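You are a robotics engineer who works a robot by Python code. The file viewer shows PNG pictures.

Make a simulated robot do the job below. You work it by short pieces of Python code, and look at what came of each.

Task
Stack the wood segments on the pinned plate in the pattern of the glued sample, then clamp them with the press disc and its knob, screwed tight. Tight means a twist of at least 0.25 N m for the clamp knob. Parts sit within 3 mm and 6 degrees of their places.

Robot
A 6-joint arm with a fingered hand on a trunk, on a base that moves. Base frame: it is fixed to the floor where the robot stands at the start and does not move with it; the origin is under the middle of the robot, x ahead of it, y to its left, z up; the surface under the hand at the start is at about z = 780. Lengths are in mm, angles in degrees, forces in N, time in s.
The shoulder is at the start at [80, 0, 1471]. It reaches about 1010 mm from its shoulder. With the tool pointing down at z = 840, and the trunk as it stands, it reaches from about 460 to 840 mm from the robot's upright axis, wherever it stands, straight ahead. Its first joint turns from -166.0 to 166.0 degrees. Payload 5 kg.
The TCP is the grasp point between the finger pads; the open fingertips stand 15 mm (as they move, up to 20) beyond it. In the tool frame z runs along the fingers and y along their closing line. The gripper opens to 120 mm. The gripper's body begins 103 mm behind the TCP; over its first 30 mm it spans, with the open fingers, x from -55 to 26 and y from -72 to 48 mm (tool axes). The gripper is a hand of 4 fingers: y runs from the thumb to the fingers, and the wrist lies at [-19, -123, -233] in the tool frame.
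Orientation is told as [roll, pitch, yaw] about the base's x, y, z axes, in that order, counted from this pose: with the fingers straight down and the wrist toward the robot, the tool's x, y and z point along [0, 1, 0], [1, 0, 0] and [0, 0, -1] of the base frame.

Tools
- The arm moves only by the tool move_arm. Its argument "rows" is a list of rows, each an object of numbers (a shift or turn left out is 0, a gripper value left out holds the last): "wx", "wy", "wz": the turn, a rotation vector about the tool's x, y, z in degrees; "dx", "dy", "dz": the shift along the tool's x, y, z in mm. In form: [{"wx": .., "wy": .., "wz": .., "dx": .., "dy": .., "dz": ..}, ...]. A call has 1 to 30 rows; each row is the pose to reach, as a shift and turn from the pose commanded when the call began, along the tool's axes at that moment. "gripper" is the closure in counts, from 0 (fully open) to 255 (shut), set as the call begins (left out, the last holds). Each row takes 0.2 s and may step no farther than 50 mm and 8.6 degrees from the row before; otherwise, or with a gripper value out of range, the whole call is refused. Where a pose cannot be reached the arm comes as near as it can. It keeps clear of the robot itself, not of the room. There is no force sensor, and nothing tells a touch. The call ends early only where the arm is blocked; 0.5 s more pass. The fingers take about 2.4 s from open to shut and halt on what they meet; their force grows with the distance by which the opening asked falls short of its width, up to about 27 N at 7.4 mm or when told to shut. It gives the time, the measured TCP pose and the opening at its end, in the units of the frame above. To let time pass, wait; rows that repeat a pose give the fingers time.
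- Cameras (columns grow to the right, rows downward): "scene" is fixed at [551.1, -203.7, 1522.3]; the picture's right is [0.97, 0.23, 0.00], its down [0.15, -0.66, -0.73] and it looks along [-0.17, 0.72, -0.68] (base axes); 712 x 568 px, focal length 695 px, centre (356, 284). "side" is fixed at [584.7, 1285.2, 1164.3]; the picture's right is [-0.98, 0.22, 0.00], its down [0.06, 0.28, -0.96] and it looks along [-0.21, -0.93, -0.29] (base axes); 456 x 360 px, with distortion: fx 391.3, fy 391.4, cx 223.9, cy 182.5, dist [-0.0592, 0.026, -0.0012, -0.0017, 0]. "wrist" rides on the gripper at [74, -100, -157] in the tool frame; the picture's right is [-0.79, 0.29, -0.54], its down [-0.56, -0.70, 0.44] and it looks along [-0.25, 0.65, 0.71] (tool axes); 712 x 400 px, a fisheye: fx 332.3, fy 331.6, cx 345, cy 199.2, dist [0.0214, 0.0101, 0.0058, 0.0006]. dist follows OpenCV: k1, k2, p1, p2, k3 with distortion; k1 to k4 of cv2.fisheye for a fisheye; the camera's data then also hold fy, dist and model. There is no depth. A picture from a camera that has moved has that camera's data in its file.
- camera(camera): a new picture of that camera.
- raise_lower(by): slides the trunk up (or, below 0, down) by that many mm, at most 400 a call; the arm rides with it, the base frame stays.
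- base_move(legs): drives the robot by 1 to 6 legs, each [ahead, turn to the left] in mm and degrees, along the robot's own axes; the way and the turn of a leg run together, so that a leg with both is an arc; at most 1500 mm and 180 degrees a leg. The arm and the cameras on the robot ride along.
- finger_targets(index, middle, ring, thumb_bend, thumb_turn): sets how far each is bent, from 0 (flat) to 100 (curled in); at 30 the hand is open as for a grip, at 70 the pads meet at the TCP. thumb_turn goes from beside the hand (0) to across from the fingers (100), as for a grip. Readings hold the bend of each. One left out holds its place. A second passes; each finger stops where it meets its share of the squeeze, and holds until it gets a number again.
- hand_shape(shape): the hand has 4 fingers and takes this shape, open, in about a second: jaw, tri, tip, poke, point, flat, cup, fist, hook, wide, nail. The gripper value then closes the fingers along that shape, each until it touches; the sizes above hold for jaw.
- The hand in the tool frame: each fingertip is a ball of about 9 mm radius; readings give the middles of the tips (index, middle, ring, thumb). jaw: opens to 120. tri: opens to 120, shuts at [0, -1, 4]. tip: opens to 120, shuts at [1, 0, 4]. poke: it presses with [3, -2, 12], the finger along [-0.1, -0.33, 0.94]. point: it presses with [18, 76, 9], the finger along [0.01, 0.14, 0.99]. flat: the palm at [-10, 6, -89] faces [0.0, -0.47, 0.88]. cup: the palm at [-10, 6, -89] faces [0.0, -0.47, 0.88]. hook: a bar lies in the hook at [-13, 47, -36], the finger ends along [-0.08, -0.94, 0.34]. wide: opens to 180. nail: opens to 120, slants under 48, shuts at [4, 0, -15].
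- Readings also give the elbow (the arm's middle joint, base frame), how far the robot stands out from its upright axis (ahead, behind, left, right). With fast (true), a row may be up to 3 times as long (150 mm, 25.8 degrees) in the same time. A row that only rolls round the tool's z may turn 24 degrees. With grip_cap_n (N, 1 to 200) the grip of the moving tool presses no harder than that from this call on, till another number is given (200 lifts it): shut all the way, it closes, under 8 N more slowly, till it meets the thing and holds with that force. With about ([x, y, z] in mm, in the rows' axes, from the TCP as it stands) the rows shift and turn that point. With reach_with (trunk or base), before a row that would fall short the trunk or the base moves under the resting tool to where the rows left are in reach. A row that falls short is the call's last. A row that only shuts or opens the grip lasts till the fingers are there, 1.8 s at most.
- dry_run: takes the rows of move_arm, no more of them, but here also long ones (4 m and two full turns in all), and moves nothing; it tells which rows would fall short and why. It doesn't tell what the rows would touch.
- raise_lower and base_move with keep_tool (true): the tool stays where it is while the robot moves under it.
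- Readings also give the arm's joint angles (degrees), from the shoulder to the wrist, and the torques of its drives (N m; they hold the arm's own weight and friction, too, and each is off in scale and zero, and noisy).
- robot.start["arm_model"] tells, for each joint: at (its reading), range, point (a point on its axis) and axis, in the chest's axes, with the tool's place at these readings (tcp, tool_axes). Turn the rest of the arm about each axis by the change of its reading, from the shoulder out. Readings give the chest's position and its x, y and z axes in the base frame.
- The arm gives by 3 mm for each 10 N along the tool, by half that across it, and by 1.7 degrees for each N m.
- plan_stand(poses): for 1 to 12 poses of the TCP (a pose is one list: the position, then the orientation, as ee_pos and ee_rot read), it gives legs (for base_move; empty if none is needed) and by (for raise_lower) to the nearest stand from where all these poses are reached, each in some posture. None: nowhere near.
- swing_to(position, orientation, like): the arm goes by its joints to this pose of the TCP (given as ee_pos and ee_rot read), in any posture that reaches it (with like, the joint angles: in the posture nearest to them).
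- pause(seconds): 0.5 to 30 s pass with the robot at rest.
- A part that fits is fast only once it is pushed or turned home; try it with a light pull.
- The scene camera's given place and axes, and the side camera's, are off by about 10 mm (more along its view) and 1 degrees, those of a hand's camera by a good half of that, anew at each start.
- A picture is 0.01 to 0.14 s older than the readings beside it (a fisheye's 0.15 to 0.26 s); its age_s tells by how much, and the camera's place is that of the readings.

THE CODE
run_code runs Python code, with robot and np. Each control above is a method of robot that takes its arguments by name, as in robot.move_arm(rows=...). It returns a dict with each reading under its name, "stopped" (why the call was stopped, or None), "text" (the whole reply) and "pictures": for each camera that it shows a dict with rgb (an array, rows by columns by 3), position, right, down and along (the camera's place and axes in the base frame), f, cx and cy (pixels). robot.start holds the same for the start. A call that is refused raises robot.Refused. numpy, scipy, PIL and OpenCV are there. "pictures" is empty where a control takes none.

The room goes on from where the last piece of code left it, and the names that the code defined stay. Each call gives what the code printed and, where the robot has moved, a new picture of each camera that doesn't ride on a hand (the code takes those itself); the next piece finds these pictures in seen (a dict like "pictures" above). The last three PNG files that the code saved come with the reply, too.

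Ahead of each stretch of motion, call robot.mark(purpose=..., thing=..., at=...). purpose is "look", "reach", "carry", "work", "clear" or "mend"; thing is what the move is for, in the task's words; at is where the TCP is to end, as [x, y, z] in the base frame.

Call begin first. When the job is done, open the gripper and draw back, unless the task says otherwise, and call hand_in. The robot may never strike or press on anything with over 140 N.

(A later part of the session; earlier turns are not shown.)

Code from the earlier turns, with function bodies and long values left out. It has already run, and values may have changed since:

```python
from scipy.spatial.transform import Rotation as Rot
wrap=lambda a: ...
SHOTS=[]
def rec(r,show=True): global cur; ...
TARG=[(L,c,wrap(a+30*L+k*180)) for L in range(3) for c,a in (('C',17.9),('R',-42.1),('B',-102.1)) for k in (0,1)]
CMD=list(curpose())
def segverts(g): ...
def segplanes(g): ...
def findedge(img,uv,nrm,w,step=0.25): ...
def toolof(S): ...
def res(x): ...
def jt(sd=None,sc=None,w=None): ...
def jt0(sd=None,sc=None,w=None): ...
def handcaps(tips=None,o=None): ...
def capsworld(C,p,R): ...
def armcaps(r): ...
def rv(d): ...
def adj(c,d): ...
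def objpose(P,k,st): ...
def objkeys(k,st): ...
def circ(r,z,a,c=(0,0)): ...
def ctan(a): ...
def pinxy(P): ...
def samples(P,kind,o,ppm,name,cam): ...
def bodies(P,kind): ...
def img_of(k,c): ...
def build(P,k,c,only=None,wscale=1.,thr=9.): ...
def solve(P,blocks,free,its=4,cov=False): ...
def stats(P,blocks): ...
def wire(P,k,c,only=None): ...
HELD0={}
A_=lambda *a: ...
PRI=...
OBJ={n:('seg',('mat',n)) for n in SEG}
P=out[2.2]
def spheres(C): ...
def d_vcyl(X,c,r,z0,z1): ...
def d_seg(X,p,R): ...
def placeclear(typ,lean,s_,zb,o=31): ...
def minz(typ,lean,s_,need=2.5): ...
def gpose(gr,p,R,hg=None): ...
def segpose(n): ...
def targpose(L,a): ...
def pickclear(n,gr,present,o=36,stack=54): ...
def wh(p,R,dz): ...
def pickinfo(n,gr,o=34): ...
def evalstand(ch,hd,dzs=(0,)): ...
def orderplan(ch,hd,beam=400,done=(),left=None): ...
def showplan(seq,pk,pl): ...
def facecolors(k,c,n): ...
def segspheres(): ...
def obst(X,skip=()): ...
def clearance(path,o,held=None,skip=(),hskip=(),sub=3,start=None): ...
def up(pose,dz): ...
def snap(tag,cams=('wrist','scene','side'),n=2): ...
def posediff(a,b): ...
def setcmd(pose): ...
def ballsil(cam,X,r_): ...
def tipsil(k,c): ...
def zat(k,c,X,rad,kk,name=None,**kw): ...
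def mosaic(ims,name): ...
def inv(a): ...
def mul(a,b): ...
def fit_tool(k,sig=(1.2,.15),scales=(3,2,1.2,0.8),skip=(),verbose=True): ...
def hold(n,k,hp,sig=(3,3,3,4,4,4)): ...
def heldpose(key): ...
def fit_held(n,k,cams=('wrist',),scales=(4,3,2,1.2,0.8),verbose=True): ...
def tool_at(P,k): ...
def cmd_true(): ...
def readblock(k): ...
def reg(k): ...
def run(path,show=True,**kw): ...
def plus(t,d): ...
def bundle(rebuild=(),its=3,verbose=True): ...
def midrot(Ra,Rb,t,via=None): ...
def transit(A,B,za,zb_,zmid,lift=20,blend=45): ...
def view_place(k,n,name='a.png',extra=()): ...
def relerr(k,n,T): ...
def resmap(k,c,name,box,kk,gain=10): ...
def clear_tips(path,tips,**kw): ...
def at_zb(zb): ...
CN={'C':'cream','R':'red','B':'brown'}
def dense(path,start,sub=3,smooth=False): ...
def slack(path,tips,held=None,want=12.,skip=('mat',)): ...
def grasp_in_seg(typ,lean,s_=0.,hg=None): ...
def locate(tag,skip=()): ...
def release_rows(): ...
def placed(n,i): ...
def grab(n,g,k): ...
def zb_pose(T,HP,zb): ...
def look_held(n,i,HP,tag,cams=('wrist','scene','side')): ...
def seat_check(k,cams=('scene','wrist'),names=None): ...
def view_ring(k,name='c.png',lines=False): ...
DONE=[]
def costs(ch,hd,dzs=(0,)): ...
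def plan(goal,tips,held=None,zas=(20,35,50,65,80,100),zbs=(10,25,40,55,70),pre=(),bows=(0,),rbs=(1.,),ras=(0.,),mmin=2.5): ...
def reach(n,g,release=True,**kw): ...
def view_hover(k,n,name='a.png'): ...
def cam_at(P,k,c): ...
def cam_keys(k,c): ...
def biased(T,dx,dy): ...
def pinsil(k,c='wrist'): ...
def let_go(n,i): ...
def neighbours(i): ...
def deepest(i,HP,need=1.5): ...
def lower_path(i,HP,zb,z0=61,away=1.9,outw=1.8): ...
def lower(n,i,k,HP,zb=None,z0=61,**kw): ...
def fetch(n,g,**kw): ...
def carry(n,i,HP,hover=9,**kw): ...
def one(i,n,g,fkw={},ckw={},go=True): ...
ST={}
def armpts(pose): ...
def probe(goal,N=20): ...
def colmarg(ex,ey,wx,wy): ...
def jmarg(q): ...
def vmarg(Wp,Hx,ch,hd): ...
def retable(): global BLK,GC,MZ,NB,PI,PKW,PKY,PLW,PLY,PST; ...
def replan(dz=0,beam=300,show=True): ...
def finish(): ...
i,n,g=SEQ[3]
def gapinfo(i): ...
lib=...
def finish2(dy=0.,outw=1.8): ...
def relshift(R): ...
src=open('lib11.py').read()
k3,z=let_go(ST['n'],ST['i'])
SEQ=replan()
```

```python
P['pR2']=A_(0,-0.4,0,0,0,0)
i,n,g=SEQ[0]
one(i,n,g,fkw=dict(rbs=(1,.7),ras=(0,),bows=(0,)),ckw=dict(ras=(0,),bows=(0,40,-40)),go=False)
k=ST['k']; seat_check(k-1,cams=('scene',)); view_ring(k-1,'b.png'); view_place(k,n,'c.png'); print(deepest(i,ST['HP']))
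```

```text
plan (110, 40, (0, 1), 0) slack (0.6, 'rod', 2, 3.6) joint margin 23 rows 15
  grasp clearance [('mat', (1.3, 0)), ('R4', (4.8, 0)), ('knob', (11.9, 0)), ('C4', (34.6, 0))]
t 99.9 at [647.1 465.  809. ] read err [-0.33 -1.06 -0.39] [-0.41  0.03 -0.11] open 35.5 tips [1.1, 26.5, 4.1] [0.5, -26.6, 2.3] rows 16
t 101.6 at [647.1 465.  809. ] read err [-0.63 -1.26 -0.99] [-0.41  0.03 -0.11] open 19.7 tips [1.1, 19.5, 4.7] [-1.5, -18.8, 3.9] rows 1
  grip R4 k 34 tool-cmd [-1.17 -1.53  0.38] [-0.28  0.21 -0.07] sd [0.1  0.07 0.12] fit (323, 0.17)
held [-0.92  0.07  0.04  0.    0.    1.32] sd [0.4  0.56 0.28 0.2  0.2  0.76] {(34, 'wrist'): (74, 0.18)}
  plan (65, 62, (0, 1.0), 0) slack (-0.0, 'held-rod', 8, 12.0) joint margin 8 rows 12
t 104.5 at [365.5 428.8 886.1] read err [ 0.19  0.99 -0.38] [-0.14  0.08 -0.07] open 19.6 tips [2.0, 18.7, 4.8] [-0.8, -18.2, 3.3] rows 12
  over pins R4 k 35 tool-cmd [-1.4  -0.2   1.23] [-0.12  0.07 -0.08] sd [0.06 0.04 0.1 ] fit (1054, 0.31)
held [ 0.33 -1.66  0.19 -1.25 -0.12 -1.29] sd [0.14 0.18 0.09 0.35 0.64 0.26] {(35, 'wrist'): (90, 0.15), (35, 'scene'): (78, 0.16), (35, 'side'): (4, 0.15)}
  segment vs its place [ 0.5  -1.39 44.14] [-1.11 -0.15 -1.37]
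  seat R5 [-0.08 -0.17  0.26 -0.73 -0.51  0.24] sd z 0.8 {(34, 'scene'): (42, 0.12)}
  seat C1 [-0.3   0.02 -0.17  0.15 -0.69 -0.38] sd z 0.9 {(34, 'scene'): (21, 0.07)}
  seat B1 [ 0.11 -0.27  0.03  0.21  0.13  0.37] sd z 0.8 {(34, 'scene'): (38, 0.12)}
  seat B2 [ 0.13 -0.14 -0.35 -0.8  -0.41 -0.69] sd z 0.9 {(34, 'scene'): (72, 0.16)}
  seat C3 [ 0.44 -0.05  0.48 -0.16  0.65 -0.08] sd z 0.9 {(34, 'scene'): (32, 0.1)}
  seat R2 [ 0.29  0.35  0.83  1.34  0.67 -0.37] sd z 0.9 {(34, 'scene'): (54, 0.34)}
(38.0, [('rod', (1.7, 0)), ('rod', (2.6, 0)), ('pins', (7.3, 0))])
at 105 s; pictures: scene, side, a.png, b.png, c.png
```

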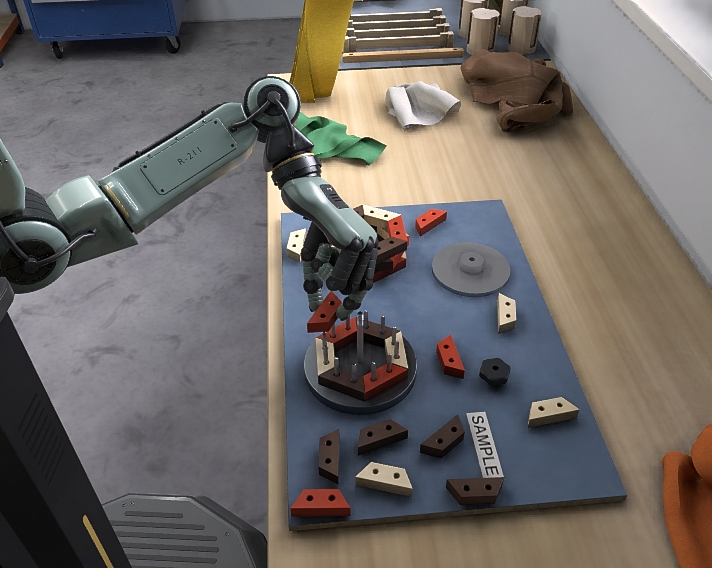

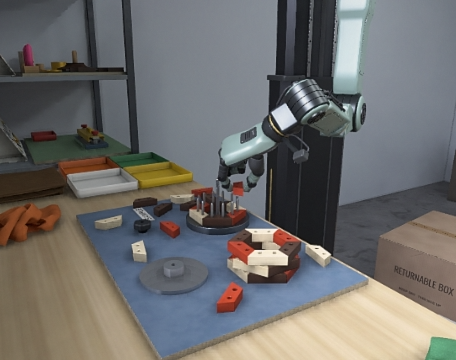

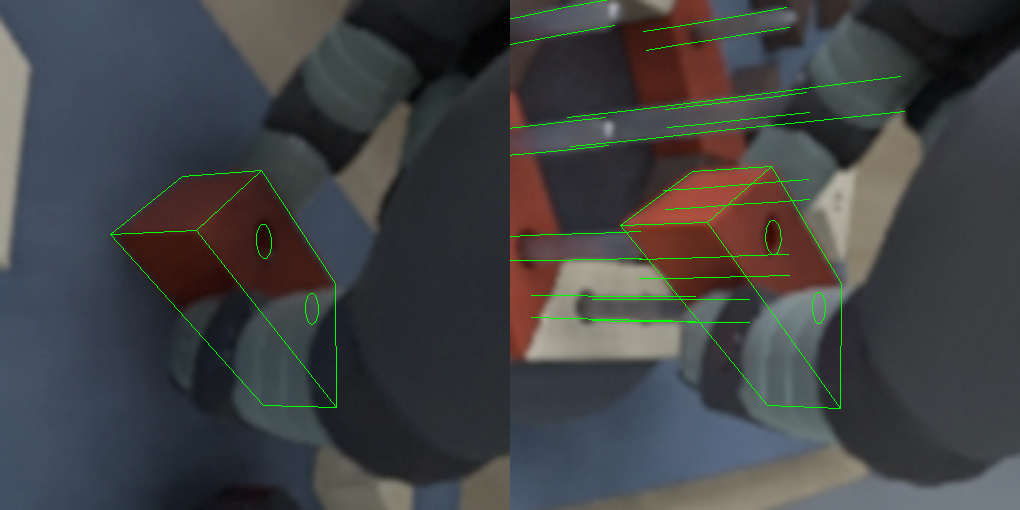

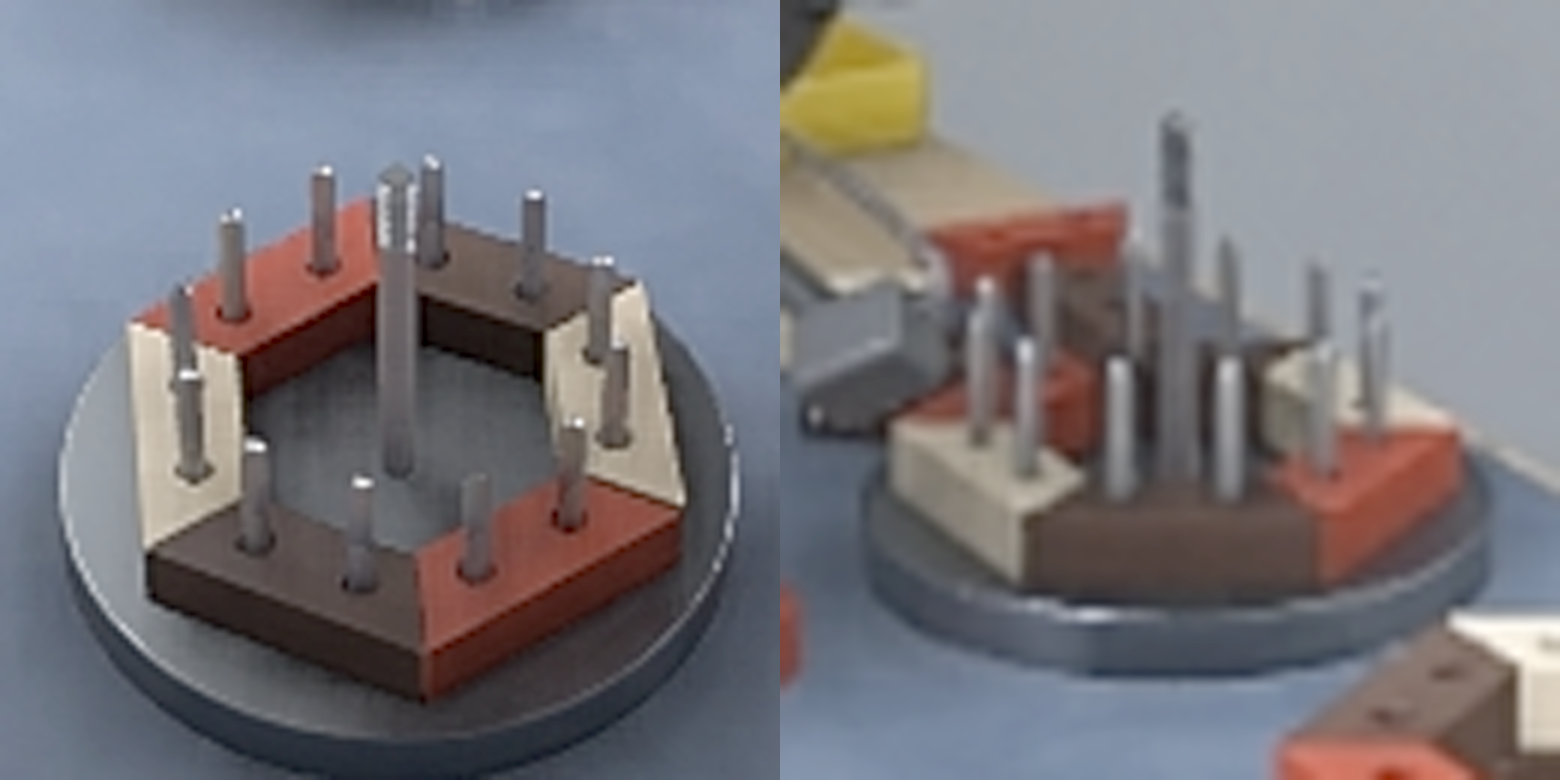

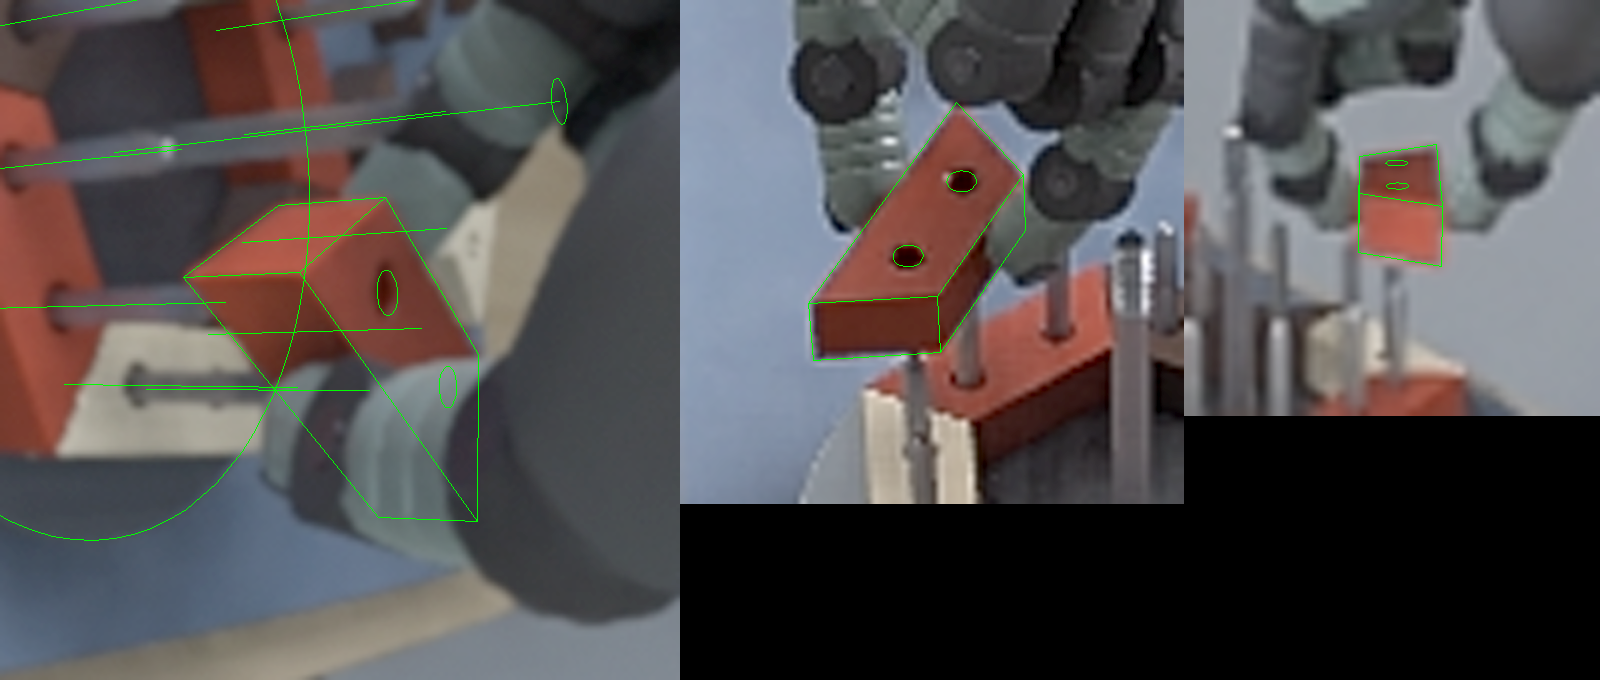

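```python
k3,HP2,ok=lower(n,i,ST['k'],ST['HP']); ST.update(k=k3)
B=fit_held(n,k3,cams=('wrist','scene','side'),scales=(1.2,.8)); print(relerr(k3,n,targpose(TARG[i][0],TARG[i][2])))
view_place(k3,n,'b.png')
if ok:
    k3,z=let_go(n,i); view_place(k3,n,'a.png'); view_ring(k3)
```

```text
lower [57. 53. 49. 45. 41. 38.] seat 18 neighbours [] [('rod', (1.7, 0)), ('rod', (2.6, 0)), ('pins', (7.3, 0))]
t 106.7 at [363.4 427.6 863. ] read err [ 0.27 -0.1  -1.  ] [-0.07  0.2   0.2 ] open 19.9 tips [0.8, 18.8, 4.8] [-0.5, -18.9, 2.7] rows 6
  down R4 k 36 tool-cmd [ 0.62 -0.02 -0.26] [0.07 0.12 0.12] sd [0.07 0.04 0.1 ] fit (863, 0.36)
held [-0.02  0.31 -0.15 -1.21  0.46  0.63] sd [0.62 0.68 0.47 0.63 0.87 0.46] {(36, 'wrist'): (91, 0.17)}
  segment vs its place [ 0.09  0.18 19.57] [-1.25  0.32  0.74]
  lag -1.0 slip [-0.   0.3 -0.2] ok False
held [ 0.18  0.44 -0.01 -0.5  -0.01  0.27] sd [0.17 0.19 0.11 0.41 0.68 0.27] {(36, 'wrist'): (91, 0.19), (36, 'scene'): (75, 0.12), (36, 'side'): (11, 0.15)}
(array([ 0.29,  0.31, 19.71]), array([-0.54, -0.14,  0.39]))
at 107 s; pictures: scene, side, b.png
```

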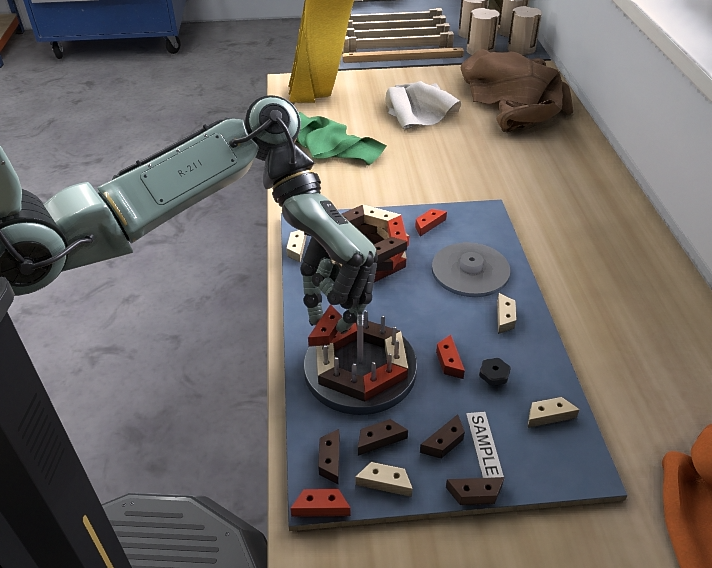

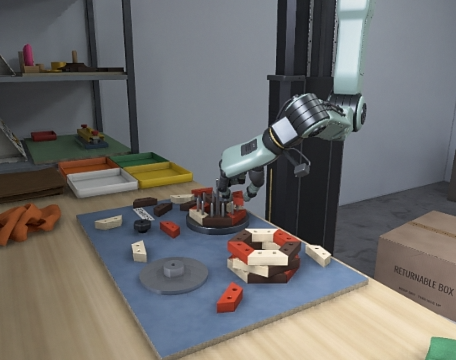

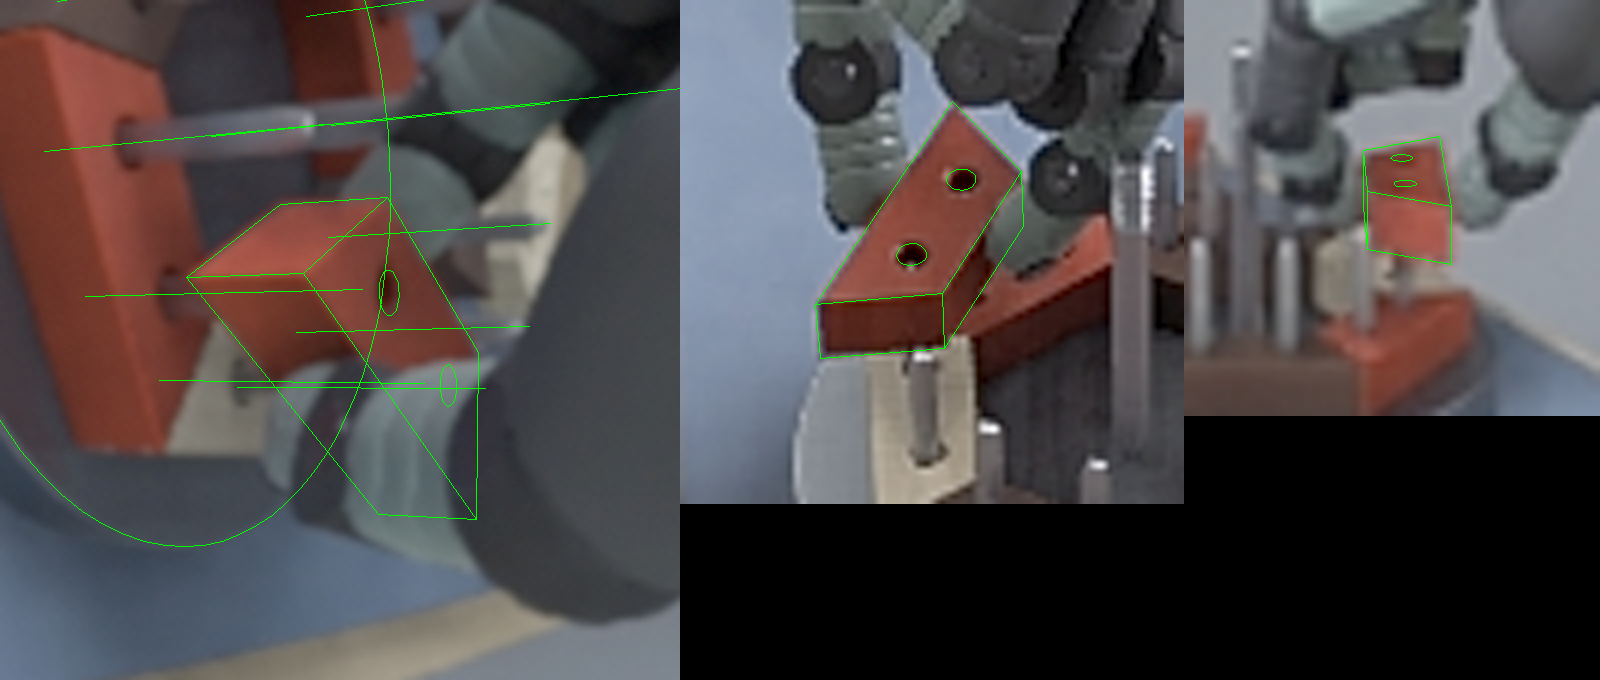

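```python
src=open('lib11.py').read(); exec(src[src.index('def lower('):src.index('def fetch')].replace("abs(e[0][2]-zb)<3.8","abs(e[0][2]+18*TARG[i][0]-zb)<3.8").replace("np.linalg.norm(slip[0])<2.5","abs(slip[0][2])<2.2"))
k3,z=let_go(n,i); seat_check(k3,cams=('scene','wrist'),names=[n]); view_place(k3,n,'a.png'); view_ring(k3)
```

```text
t 108.6 at [362.  427.9 866. ] read err [ 1.23  0.78 -1.9 ] [0.13 0.15 0.1 ] open 32.8 tips [1.0, 25.9, 5.0] [0.9, -25.7, 4.2] rows 3
  released R4 k 37 tool-cmd [ 1.13  0.12 -1.05] [0.12 0.11 0.1 ] sd [0.06 0.04 0.1 ] fit (890, 0.36)
  seated? (52, 91, array([0.28, 0.23, 0.34, 0.36, 0.15, 0.21])) next [(50, np.float64(0.1)), (19, np.float64(17.6)), (14, np.float64(8.5)), (12, np.float64(16.3))]
  seat R4 [-0.14  0.44 -0.3   0.18 -0.32  0.65] sd z 0.2 {(37, 'scene'): (59, 0.12), (37, 'wrist'): (85, 0.25)}
at 109 s; pictures: scene, side, a.png, c.png
```

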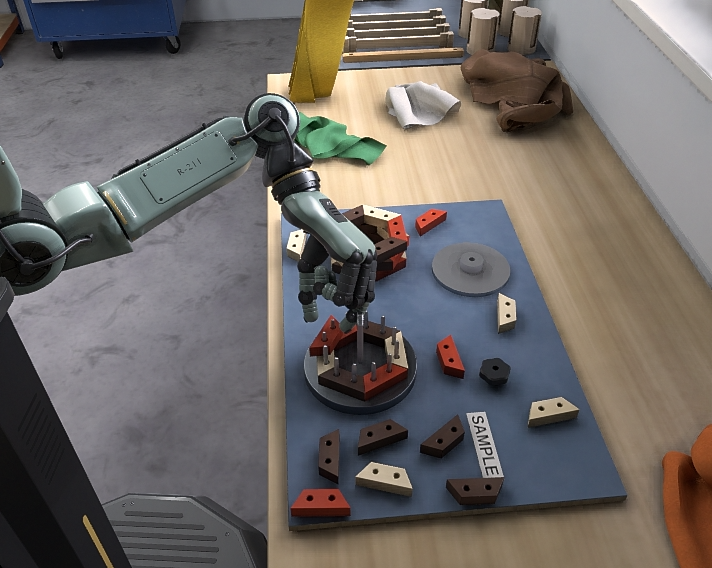

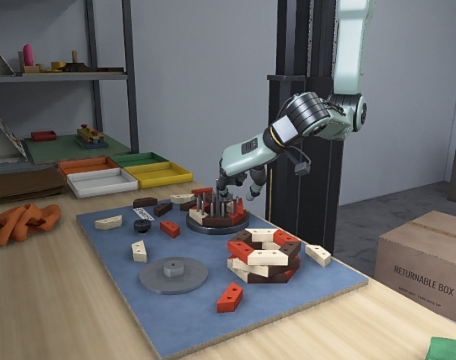

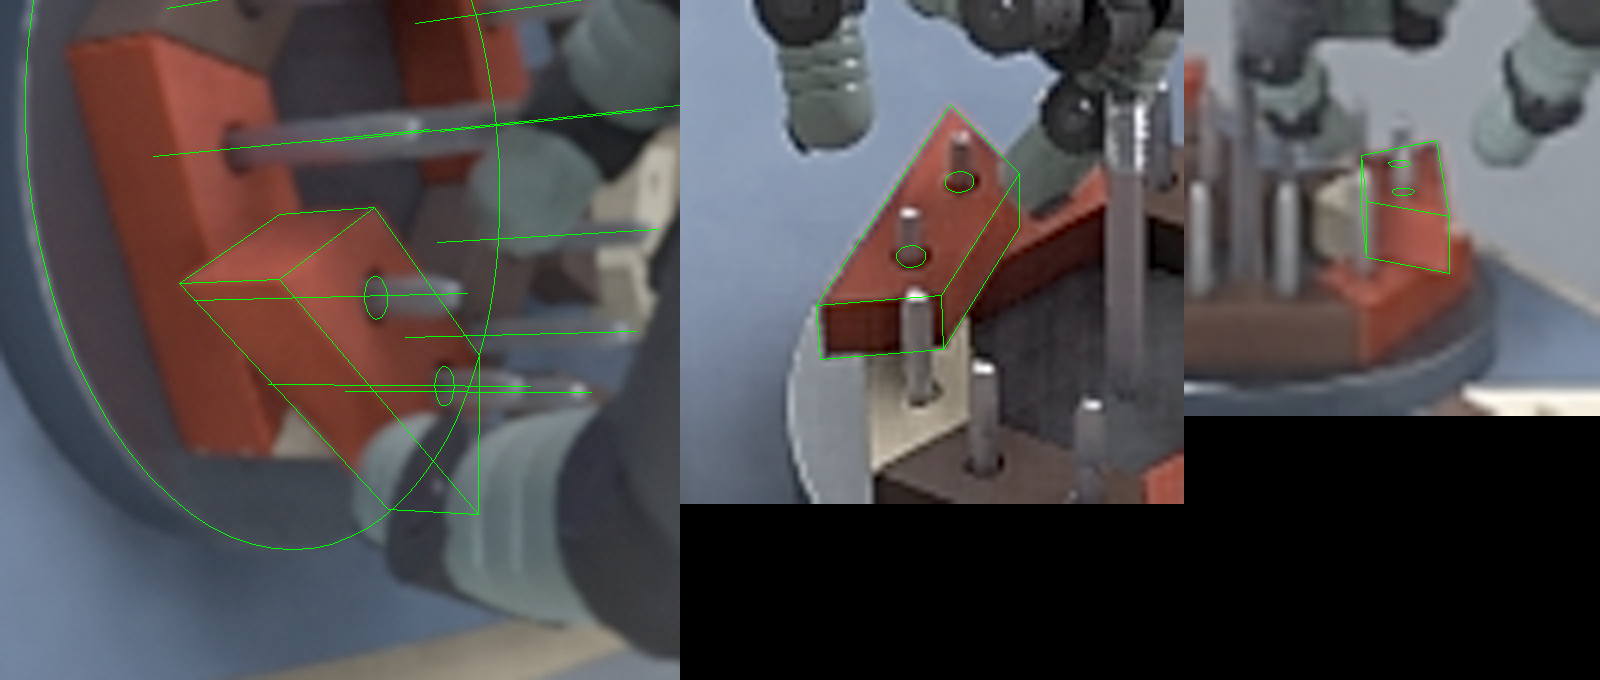

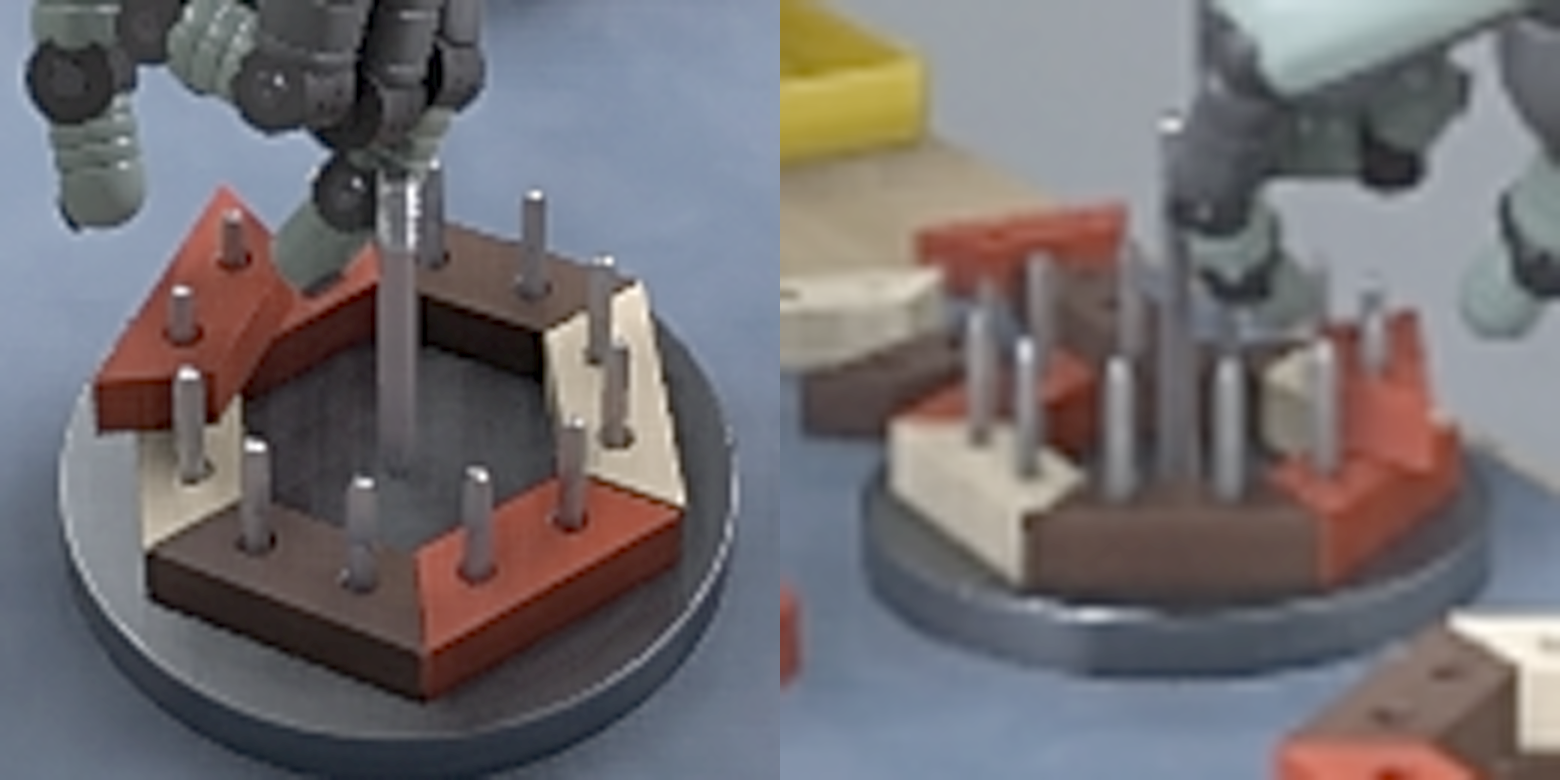

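```python
i,n,g=SEQ[1]; g=4
one(i,n,g,fkw=dict(rbs=(1,.7),ras=(0,),bows=(0,40)),ckw=dict(ras=(0,),bows=(0,40,-40)))
```

```text
plan (80, 40, (0, 0.7), 0) slack (0.4, 'rod', 5, 12.4) joint margin 8 rows 15
  grasp clearance [('mat', (1.6, 0)), ('B6', (4.8, 0)), ('B5', (15.3, 0)), ('C6', (21.9, 0))]
t 112.1 at [572.8 242.3 808.7] read err [ 0.23  1.   -0.89] [-0.19  0.09  0.14] open 32.9 tips [1.0, 25.9, 5.0] [0.9, -25.7, 4.2] rows 16
t 113.6 at [572.8 242.3 808.7] read err [ 0.03  0.6  -0.59] [-0.21  0.18  0.13] open 19.6 tips [1.9, 17.1, 4.7] [-0.1, -19.7, 3.5] rows 1
  grip B6 k 38 tool-cmd [-0.2   0.08  0.24] [-0.05  0.08  0.19] sd [0.09 0.06 0.1 ] fit (425, 0.18)
held [ 2.24  0.08  0.04  0.02 -0.    7.34] sd [0.22 0.29 0.29 0.2  0.2  0.37] {(38, 'wrist'): (46, 0.49)}
Traceback (most recent call last):
  File "code74", line 3, in <module>
    one(i,n,g,fkw=dict(rbs=(1,.7),ras=(0,),bows=(0,40)),ckw=dict(ras=(0,),bows=(0,40,-40)))
    ~~~^^^^^^^^^^^^^^^^^^^^^^^^^^^^^^^^^^^^^^^^^^^^^^^^^^^^^^^^^^^^^^^^^^^^^^^^^^^^^^^^^^^^
AssertionError: poor fit of the held segment
at 114 s; pictures: scene, side
```

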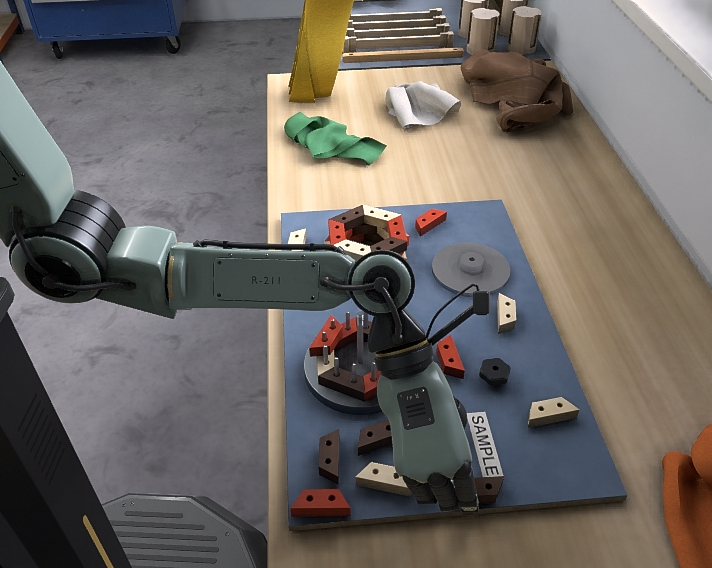

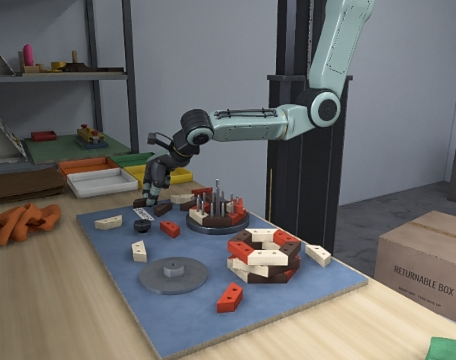

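```python
k=38
im1=zat(k,'wrist',tool_at(P,k)[0],85,4,gamma=0.6,grid=0,lines=wire(P,k,'wrist',[n]))
best=[]
for rz in (-5,0,5,10):
    for x0 in (0,2.5):
        P['h38'][:]=[x0,0,0,0,0,rz]; B=fit_held(n,k,scales=(2,1.2,.8),verbose=False); r_=np.concatenate([b['f'](P)*b['SG'] for b in B]); best.append((int((np.abs(r_)<0.35).sum()),len(r_),P['h38'].copy()))
best.sort(key=lambda x:-x[0]); print(best[:4]); P['h38'][:]=best[0][2]
mosaic([im1,zat(k,'wrist',tool_at(P,k)[0],85,4,gamma=0.6,grid=0,lines=wire(P,k,'wrist',[n]))],'a.png')
```

```text
[(82, 116, array([ 0.31, -0.03,  0.02, -0.  ,  0.01,  0.4 ])), (80, 116, array([ 0.32, -0.02,  0.02, -0.  ,  0.01,  0.36])), (80, 116, array([ 0.33, -0.02,  0.02, -0.  ,  0.01,  0.35])), (80, 118, array([ 0.32, -0.02,  0.02, -0.  ,  0.01,  0.35]))]
at 114 s; pictures: a.png
```

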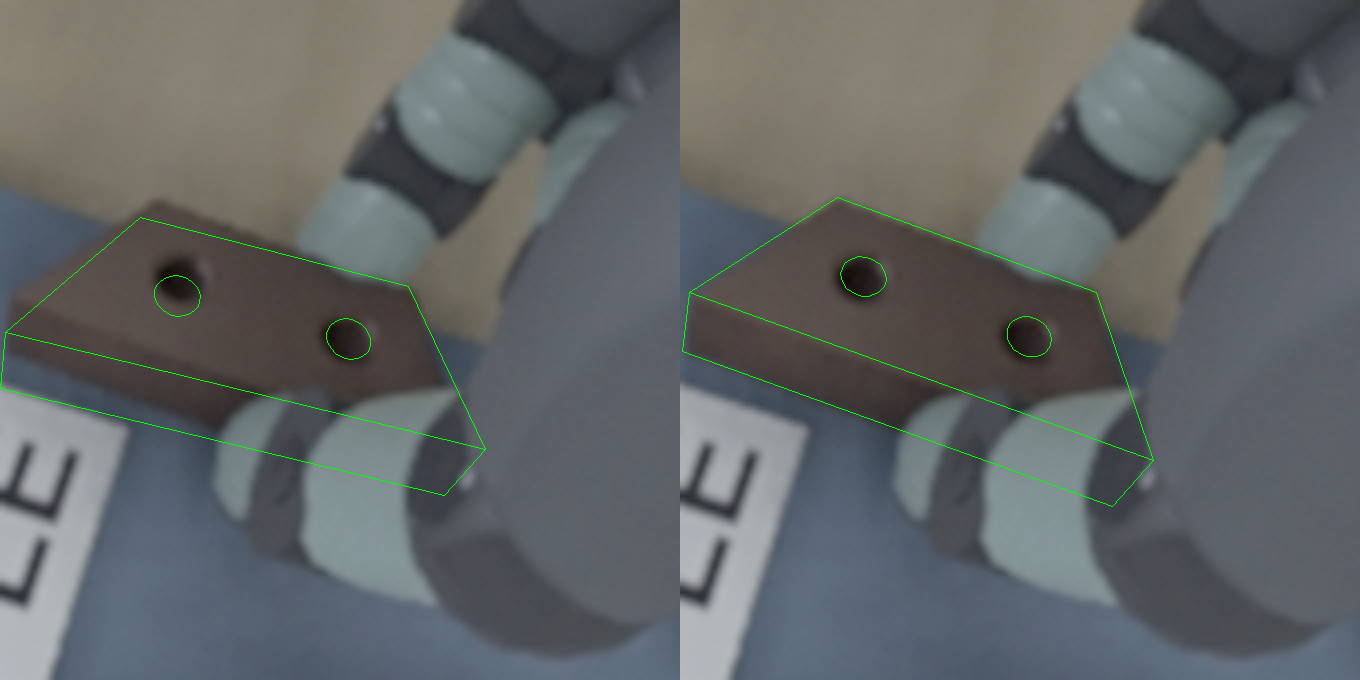

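```python
lib=r'''
def fit_multi(n,k,starts,cams=('wrist',)):
    key=SHOTS[k]['objs'][n][1][1]; best=[]
    for s0 in starts:
        P[key][:]=s0; B=fit_held(n,k,scales=(2,1.2,.8),verbose=False)
        if B: r_=np.concatenate([b['f'](P)*b['SG'] for b in B]); best.append((float(np.exp(-(r_/0.4)**2).sum()),P[key].copy()))
    best.sort(key=lambda x:-x[0]); P[key][:]=best[0][1]
    return fit_held(n,k,cams=cams,scales=(1.0,0.8))
def look_held(n,i,HP,tag,cams=('wrist','scene','side')):
    T=targpose(TARG[i][0],TARG[i][2])
    k=len(SHOTS); key='h%d'%k; HELD0[key]=HP; P[key]=np.zeros(6); OBJ[n]=('seg',('held',key))
    try: k,st,d=locate(tag)
    finally: OBJ.pop(n)
    PRI[key]=(0,A_(1.2,1.2,1.0,3,3,3)); B=fit_multi(n,k,[np.zeros(6),A_(0,0,0,0,0,2.5),A_(0,0,0,0,0,-2.5),A_(0,0,4,0,0,0)],cams); e=relerr(k,n,T); print('  segment vs its place',*e)
    return k,heldpose(key),e,stats(P,B).get((k,'wrist'),(0,9))
def onward(i,n,g,k1,HP,ckw={},go=True):
    im1=zat(k1,'wrist',tool_at(P,k1)[0],85,3,gamma=0.8,grid=0,lines=wire(P,k1,'wrist',[n]))
    k2,HP,e,st=carry(n,i,HP,**ckw); im2=zat(k2,'wrist',tool_at(P,k2)[0],85,3,gamma=0.8,grid=0,lines=wire(P,k2,'wrist',[n])+pinsil(k2))
    ST.update(i=i,n=n,g=g,k=k2,HP=HP); ims=[im1,im2]
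    good=st[1]<0.33 and st[0]>60 and np.abs(e[0][:2]).max()<4 and np.abs(e[1]).max()<5
    if go and good:
        k3,HP2,ok=lower(n,i,k2,HP); ST.update(k=k3,HP=HP2)
        if ok: k3,z=let_go(n,i)
        ims.append(zat(k3,'wrist',tool_at(P,k3)[0],85,3,gamma=0.8,grid=0,lines=wire(P,k3,'wrist',[n])))
    mosaic(ims,'a.png'); view_ring(k1,'b.png'); view_ring(len(SHOTS)-1)
def one(i,n,g,fkw={},ckw={},go=True):
    k1,HP=fetch(n,g,**fkw); onward(i,n,g,k1,HP,ckw,go)
'''
exec(lib); open('lib14.py','w').write(lib)
src=open('lib11.py').read()
exec(src[src.index('def fetch'):src.index('def carry')].replace("16<r['opening']<25","13<r['opening']<26").replace("B=fit_held(n,k);","sx=1 if typ else -1; B=fit_multi(n,k,[A_(sx*x0,0,0,0,0,rz) for x0 in (0,2.5) for rz in (-3,0,3)]);"))
onward(i,n,g,38,heldpose('h38'),ckw=dict(ras=(0,),bows=(0,40,-40)))
```

```text
plan (65, 62, (0, 1.0), -40) slack (2.4, 'held-rod', 7, 14.4) joint margin 3 rows 12
t 116.5 at [385.7 449.6 885.7] read err [-0.88  0.07  0.04] [-0.19 -0.23  0.15] open 19.8 tips [1.2, 18.2, 5.0] [1.4, -19.9, 3.3] rows 12
  over pins B6 k 39 tool-cmd [-0.31 -1.56  1.18] [-0.14 -0.12  0.16] sd [0.1  0.13 0.18] fit (893, 0.16)
held [-0.06  0.06  0.34  1.17 -0.43 -0.3 ] sd [0.21 0.2  0.18 0.75 0.83 0.51] {(39, 'wrist'): (111, 0.38), (39, 'scene'): (51, 0.17), (39, 'side'): (20, 0.25)}
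  segment vs its place [-1.82 -0.33 44.24] [ 1.1  -0.26 -0.14]
at 117 s; pictures: scene, side, a.png, b.png, c.png
```

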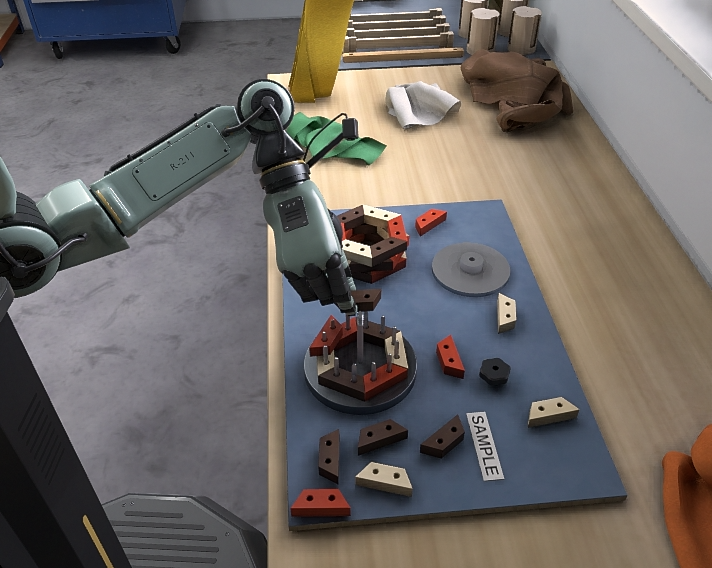

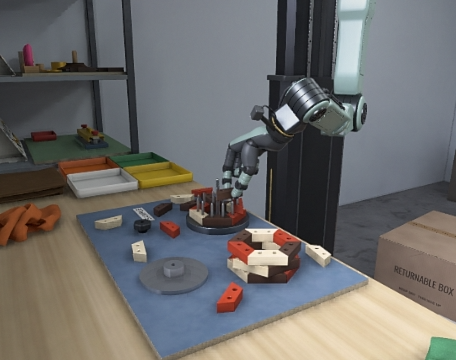

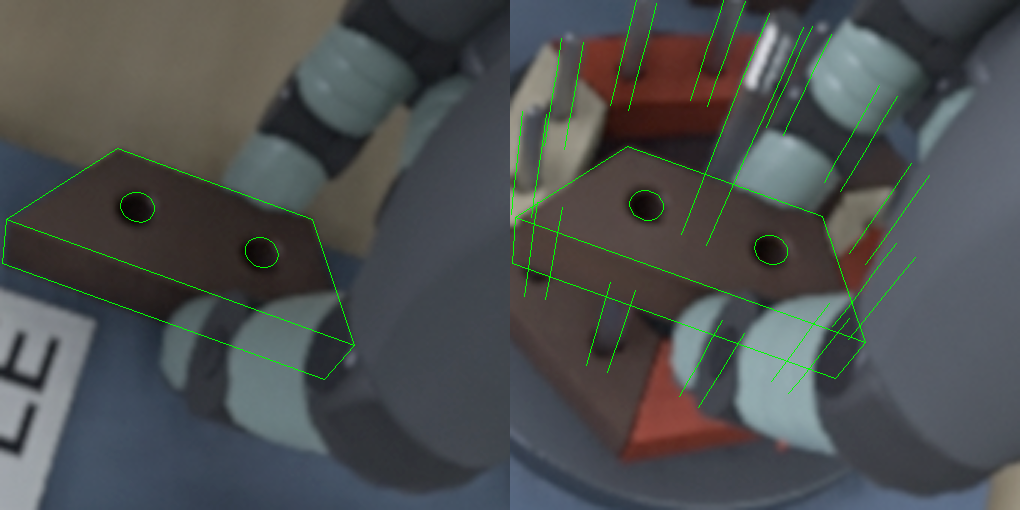

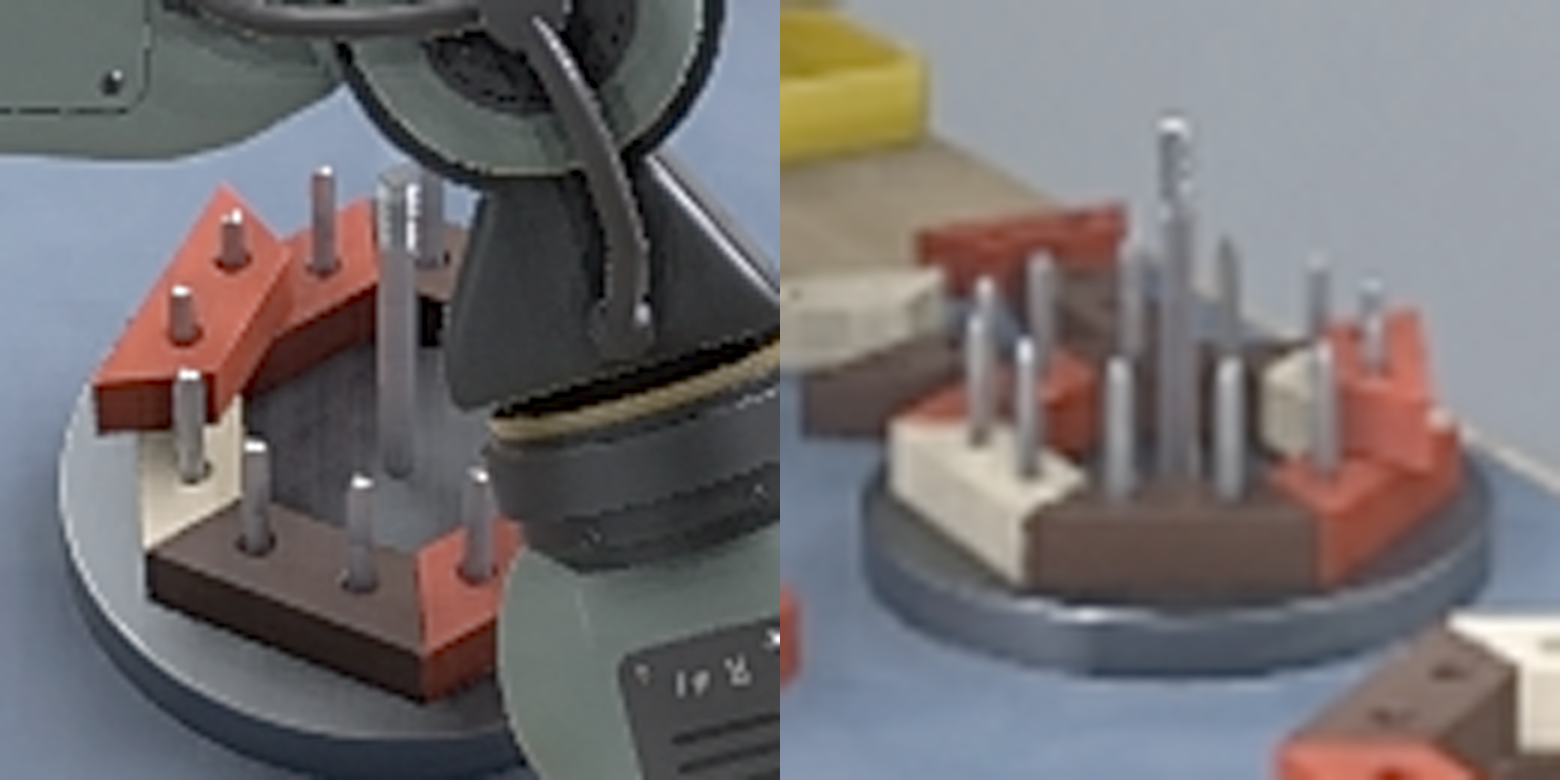

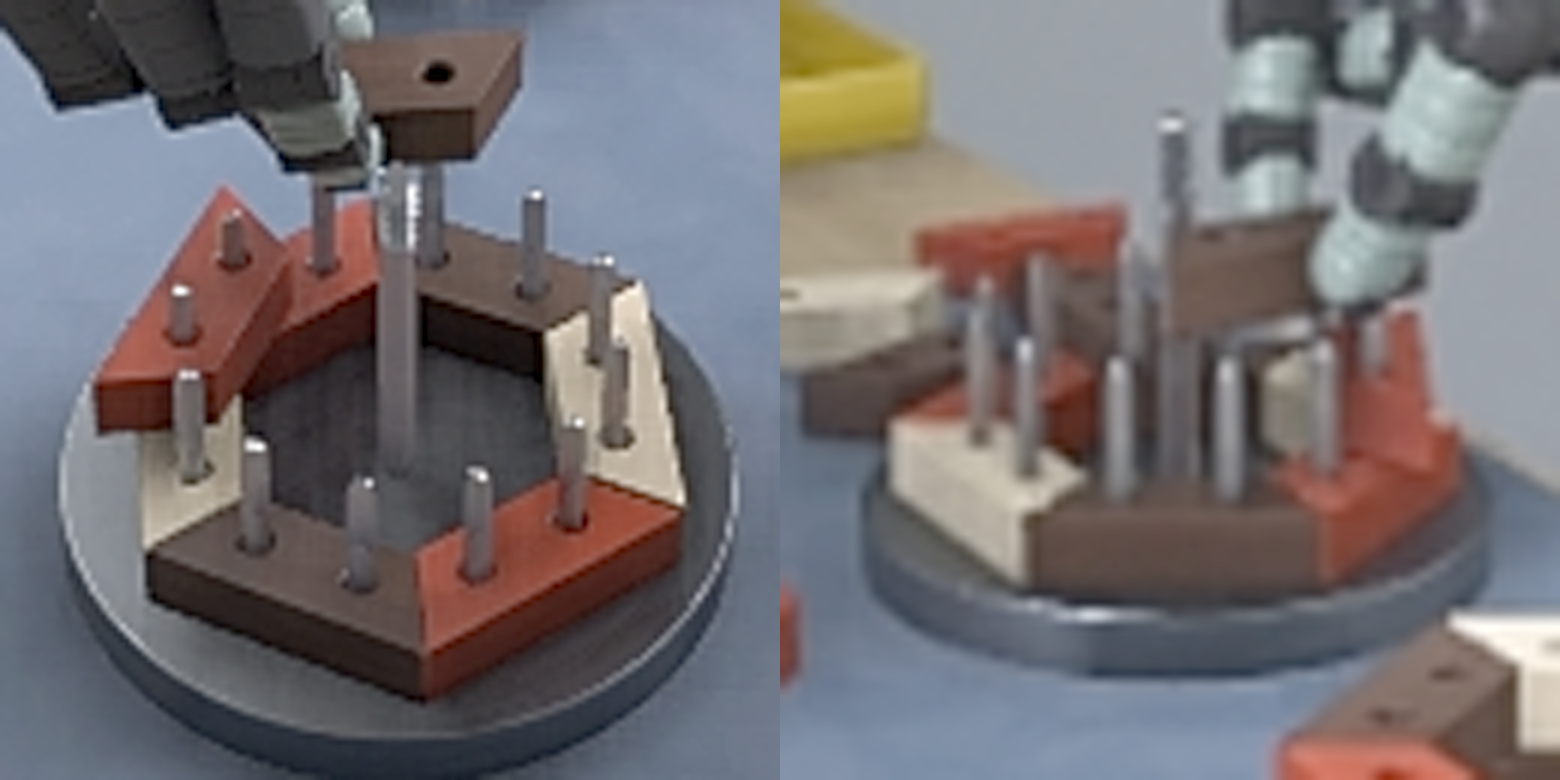

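```python
src=open('lib11.py').read(); exec(src[src.index('def lower('):src.index('def fetch')].replace("abs(e[0][2]-zb)<3.8","abs(e[0][2]+18*TARG[i][0]-zb)<3.8").replace("np.linalg.norm(slip[0])<2.5","abs(slip[0][2])<2.2").replace("st[1]<0.3 ","st[1]<0.48 "))
src=open('lib14.py').read(); exec(src[src.index('def onward'):].replace("st[1]<0.33","st[1]<0.42"))
finish()
```

```text
lower [57. 53. 49. 45. 40. 35. 30. 25. 22.] seat 18 neighbours [1] [('pins', (2.1, 0)), ('pins', (2.3, 0)), ('R4', (3.5, 0))]
t 119.1 at [383.7 450.5 846.4] read err [-0.15  1.54 -1.36] [-0.04  0.32 -0.33] open 20.2 tips [0.6, 19.4, 4.3] [0.8, -17.7, 3.3] rows 9
  down B6 k 40 tool-cmd [0.79 0.63 0.61] [ 0.08  0.23 -0.24] sd [0.08 0.1  0.16] fit (934, 0.19)
held [-0.62  0.48  0.43  0.66 -0.07  0.13] sd [0.59 0.43 0.72 1.8  1.4  1.24] {(40, 'wrist'): (102, 0.3)}
  segment vs its place [ 0.63 -0.21  5.  ] [ 0.86 -0.22 -0.11]
  lag -1.4 slip [-0.6  0.5  0.4] ok True
t 120.9 at [383.3 451.9 849.4] read err [ 0.96  1.4  -0.56] [ 0.05  0.35 -0.23] open 34.9 tips [1.2, 25.6, 5.0] [0.2, -26.1, 2.7] rows 3
  released B6 k 41 tool-cmd [-0.16  1.63 -2.45] [ 0.13  0.32 -0.18] sd [0.08 0.1  0.15] fit (969, 0.19)
  seated? (54, 70, array([0.17, 0.65, 0.72, 0.06, 0.29, 0.62])) next [(40, np.float64(0.9)), (40, np.float64(17.9)), (16, np.float64(16.7)), (3, np.float64(8.3))]
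at 121 s; pictures: scene, side, a.png, c.png
```

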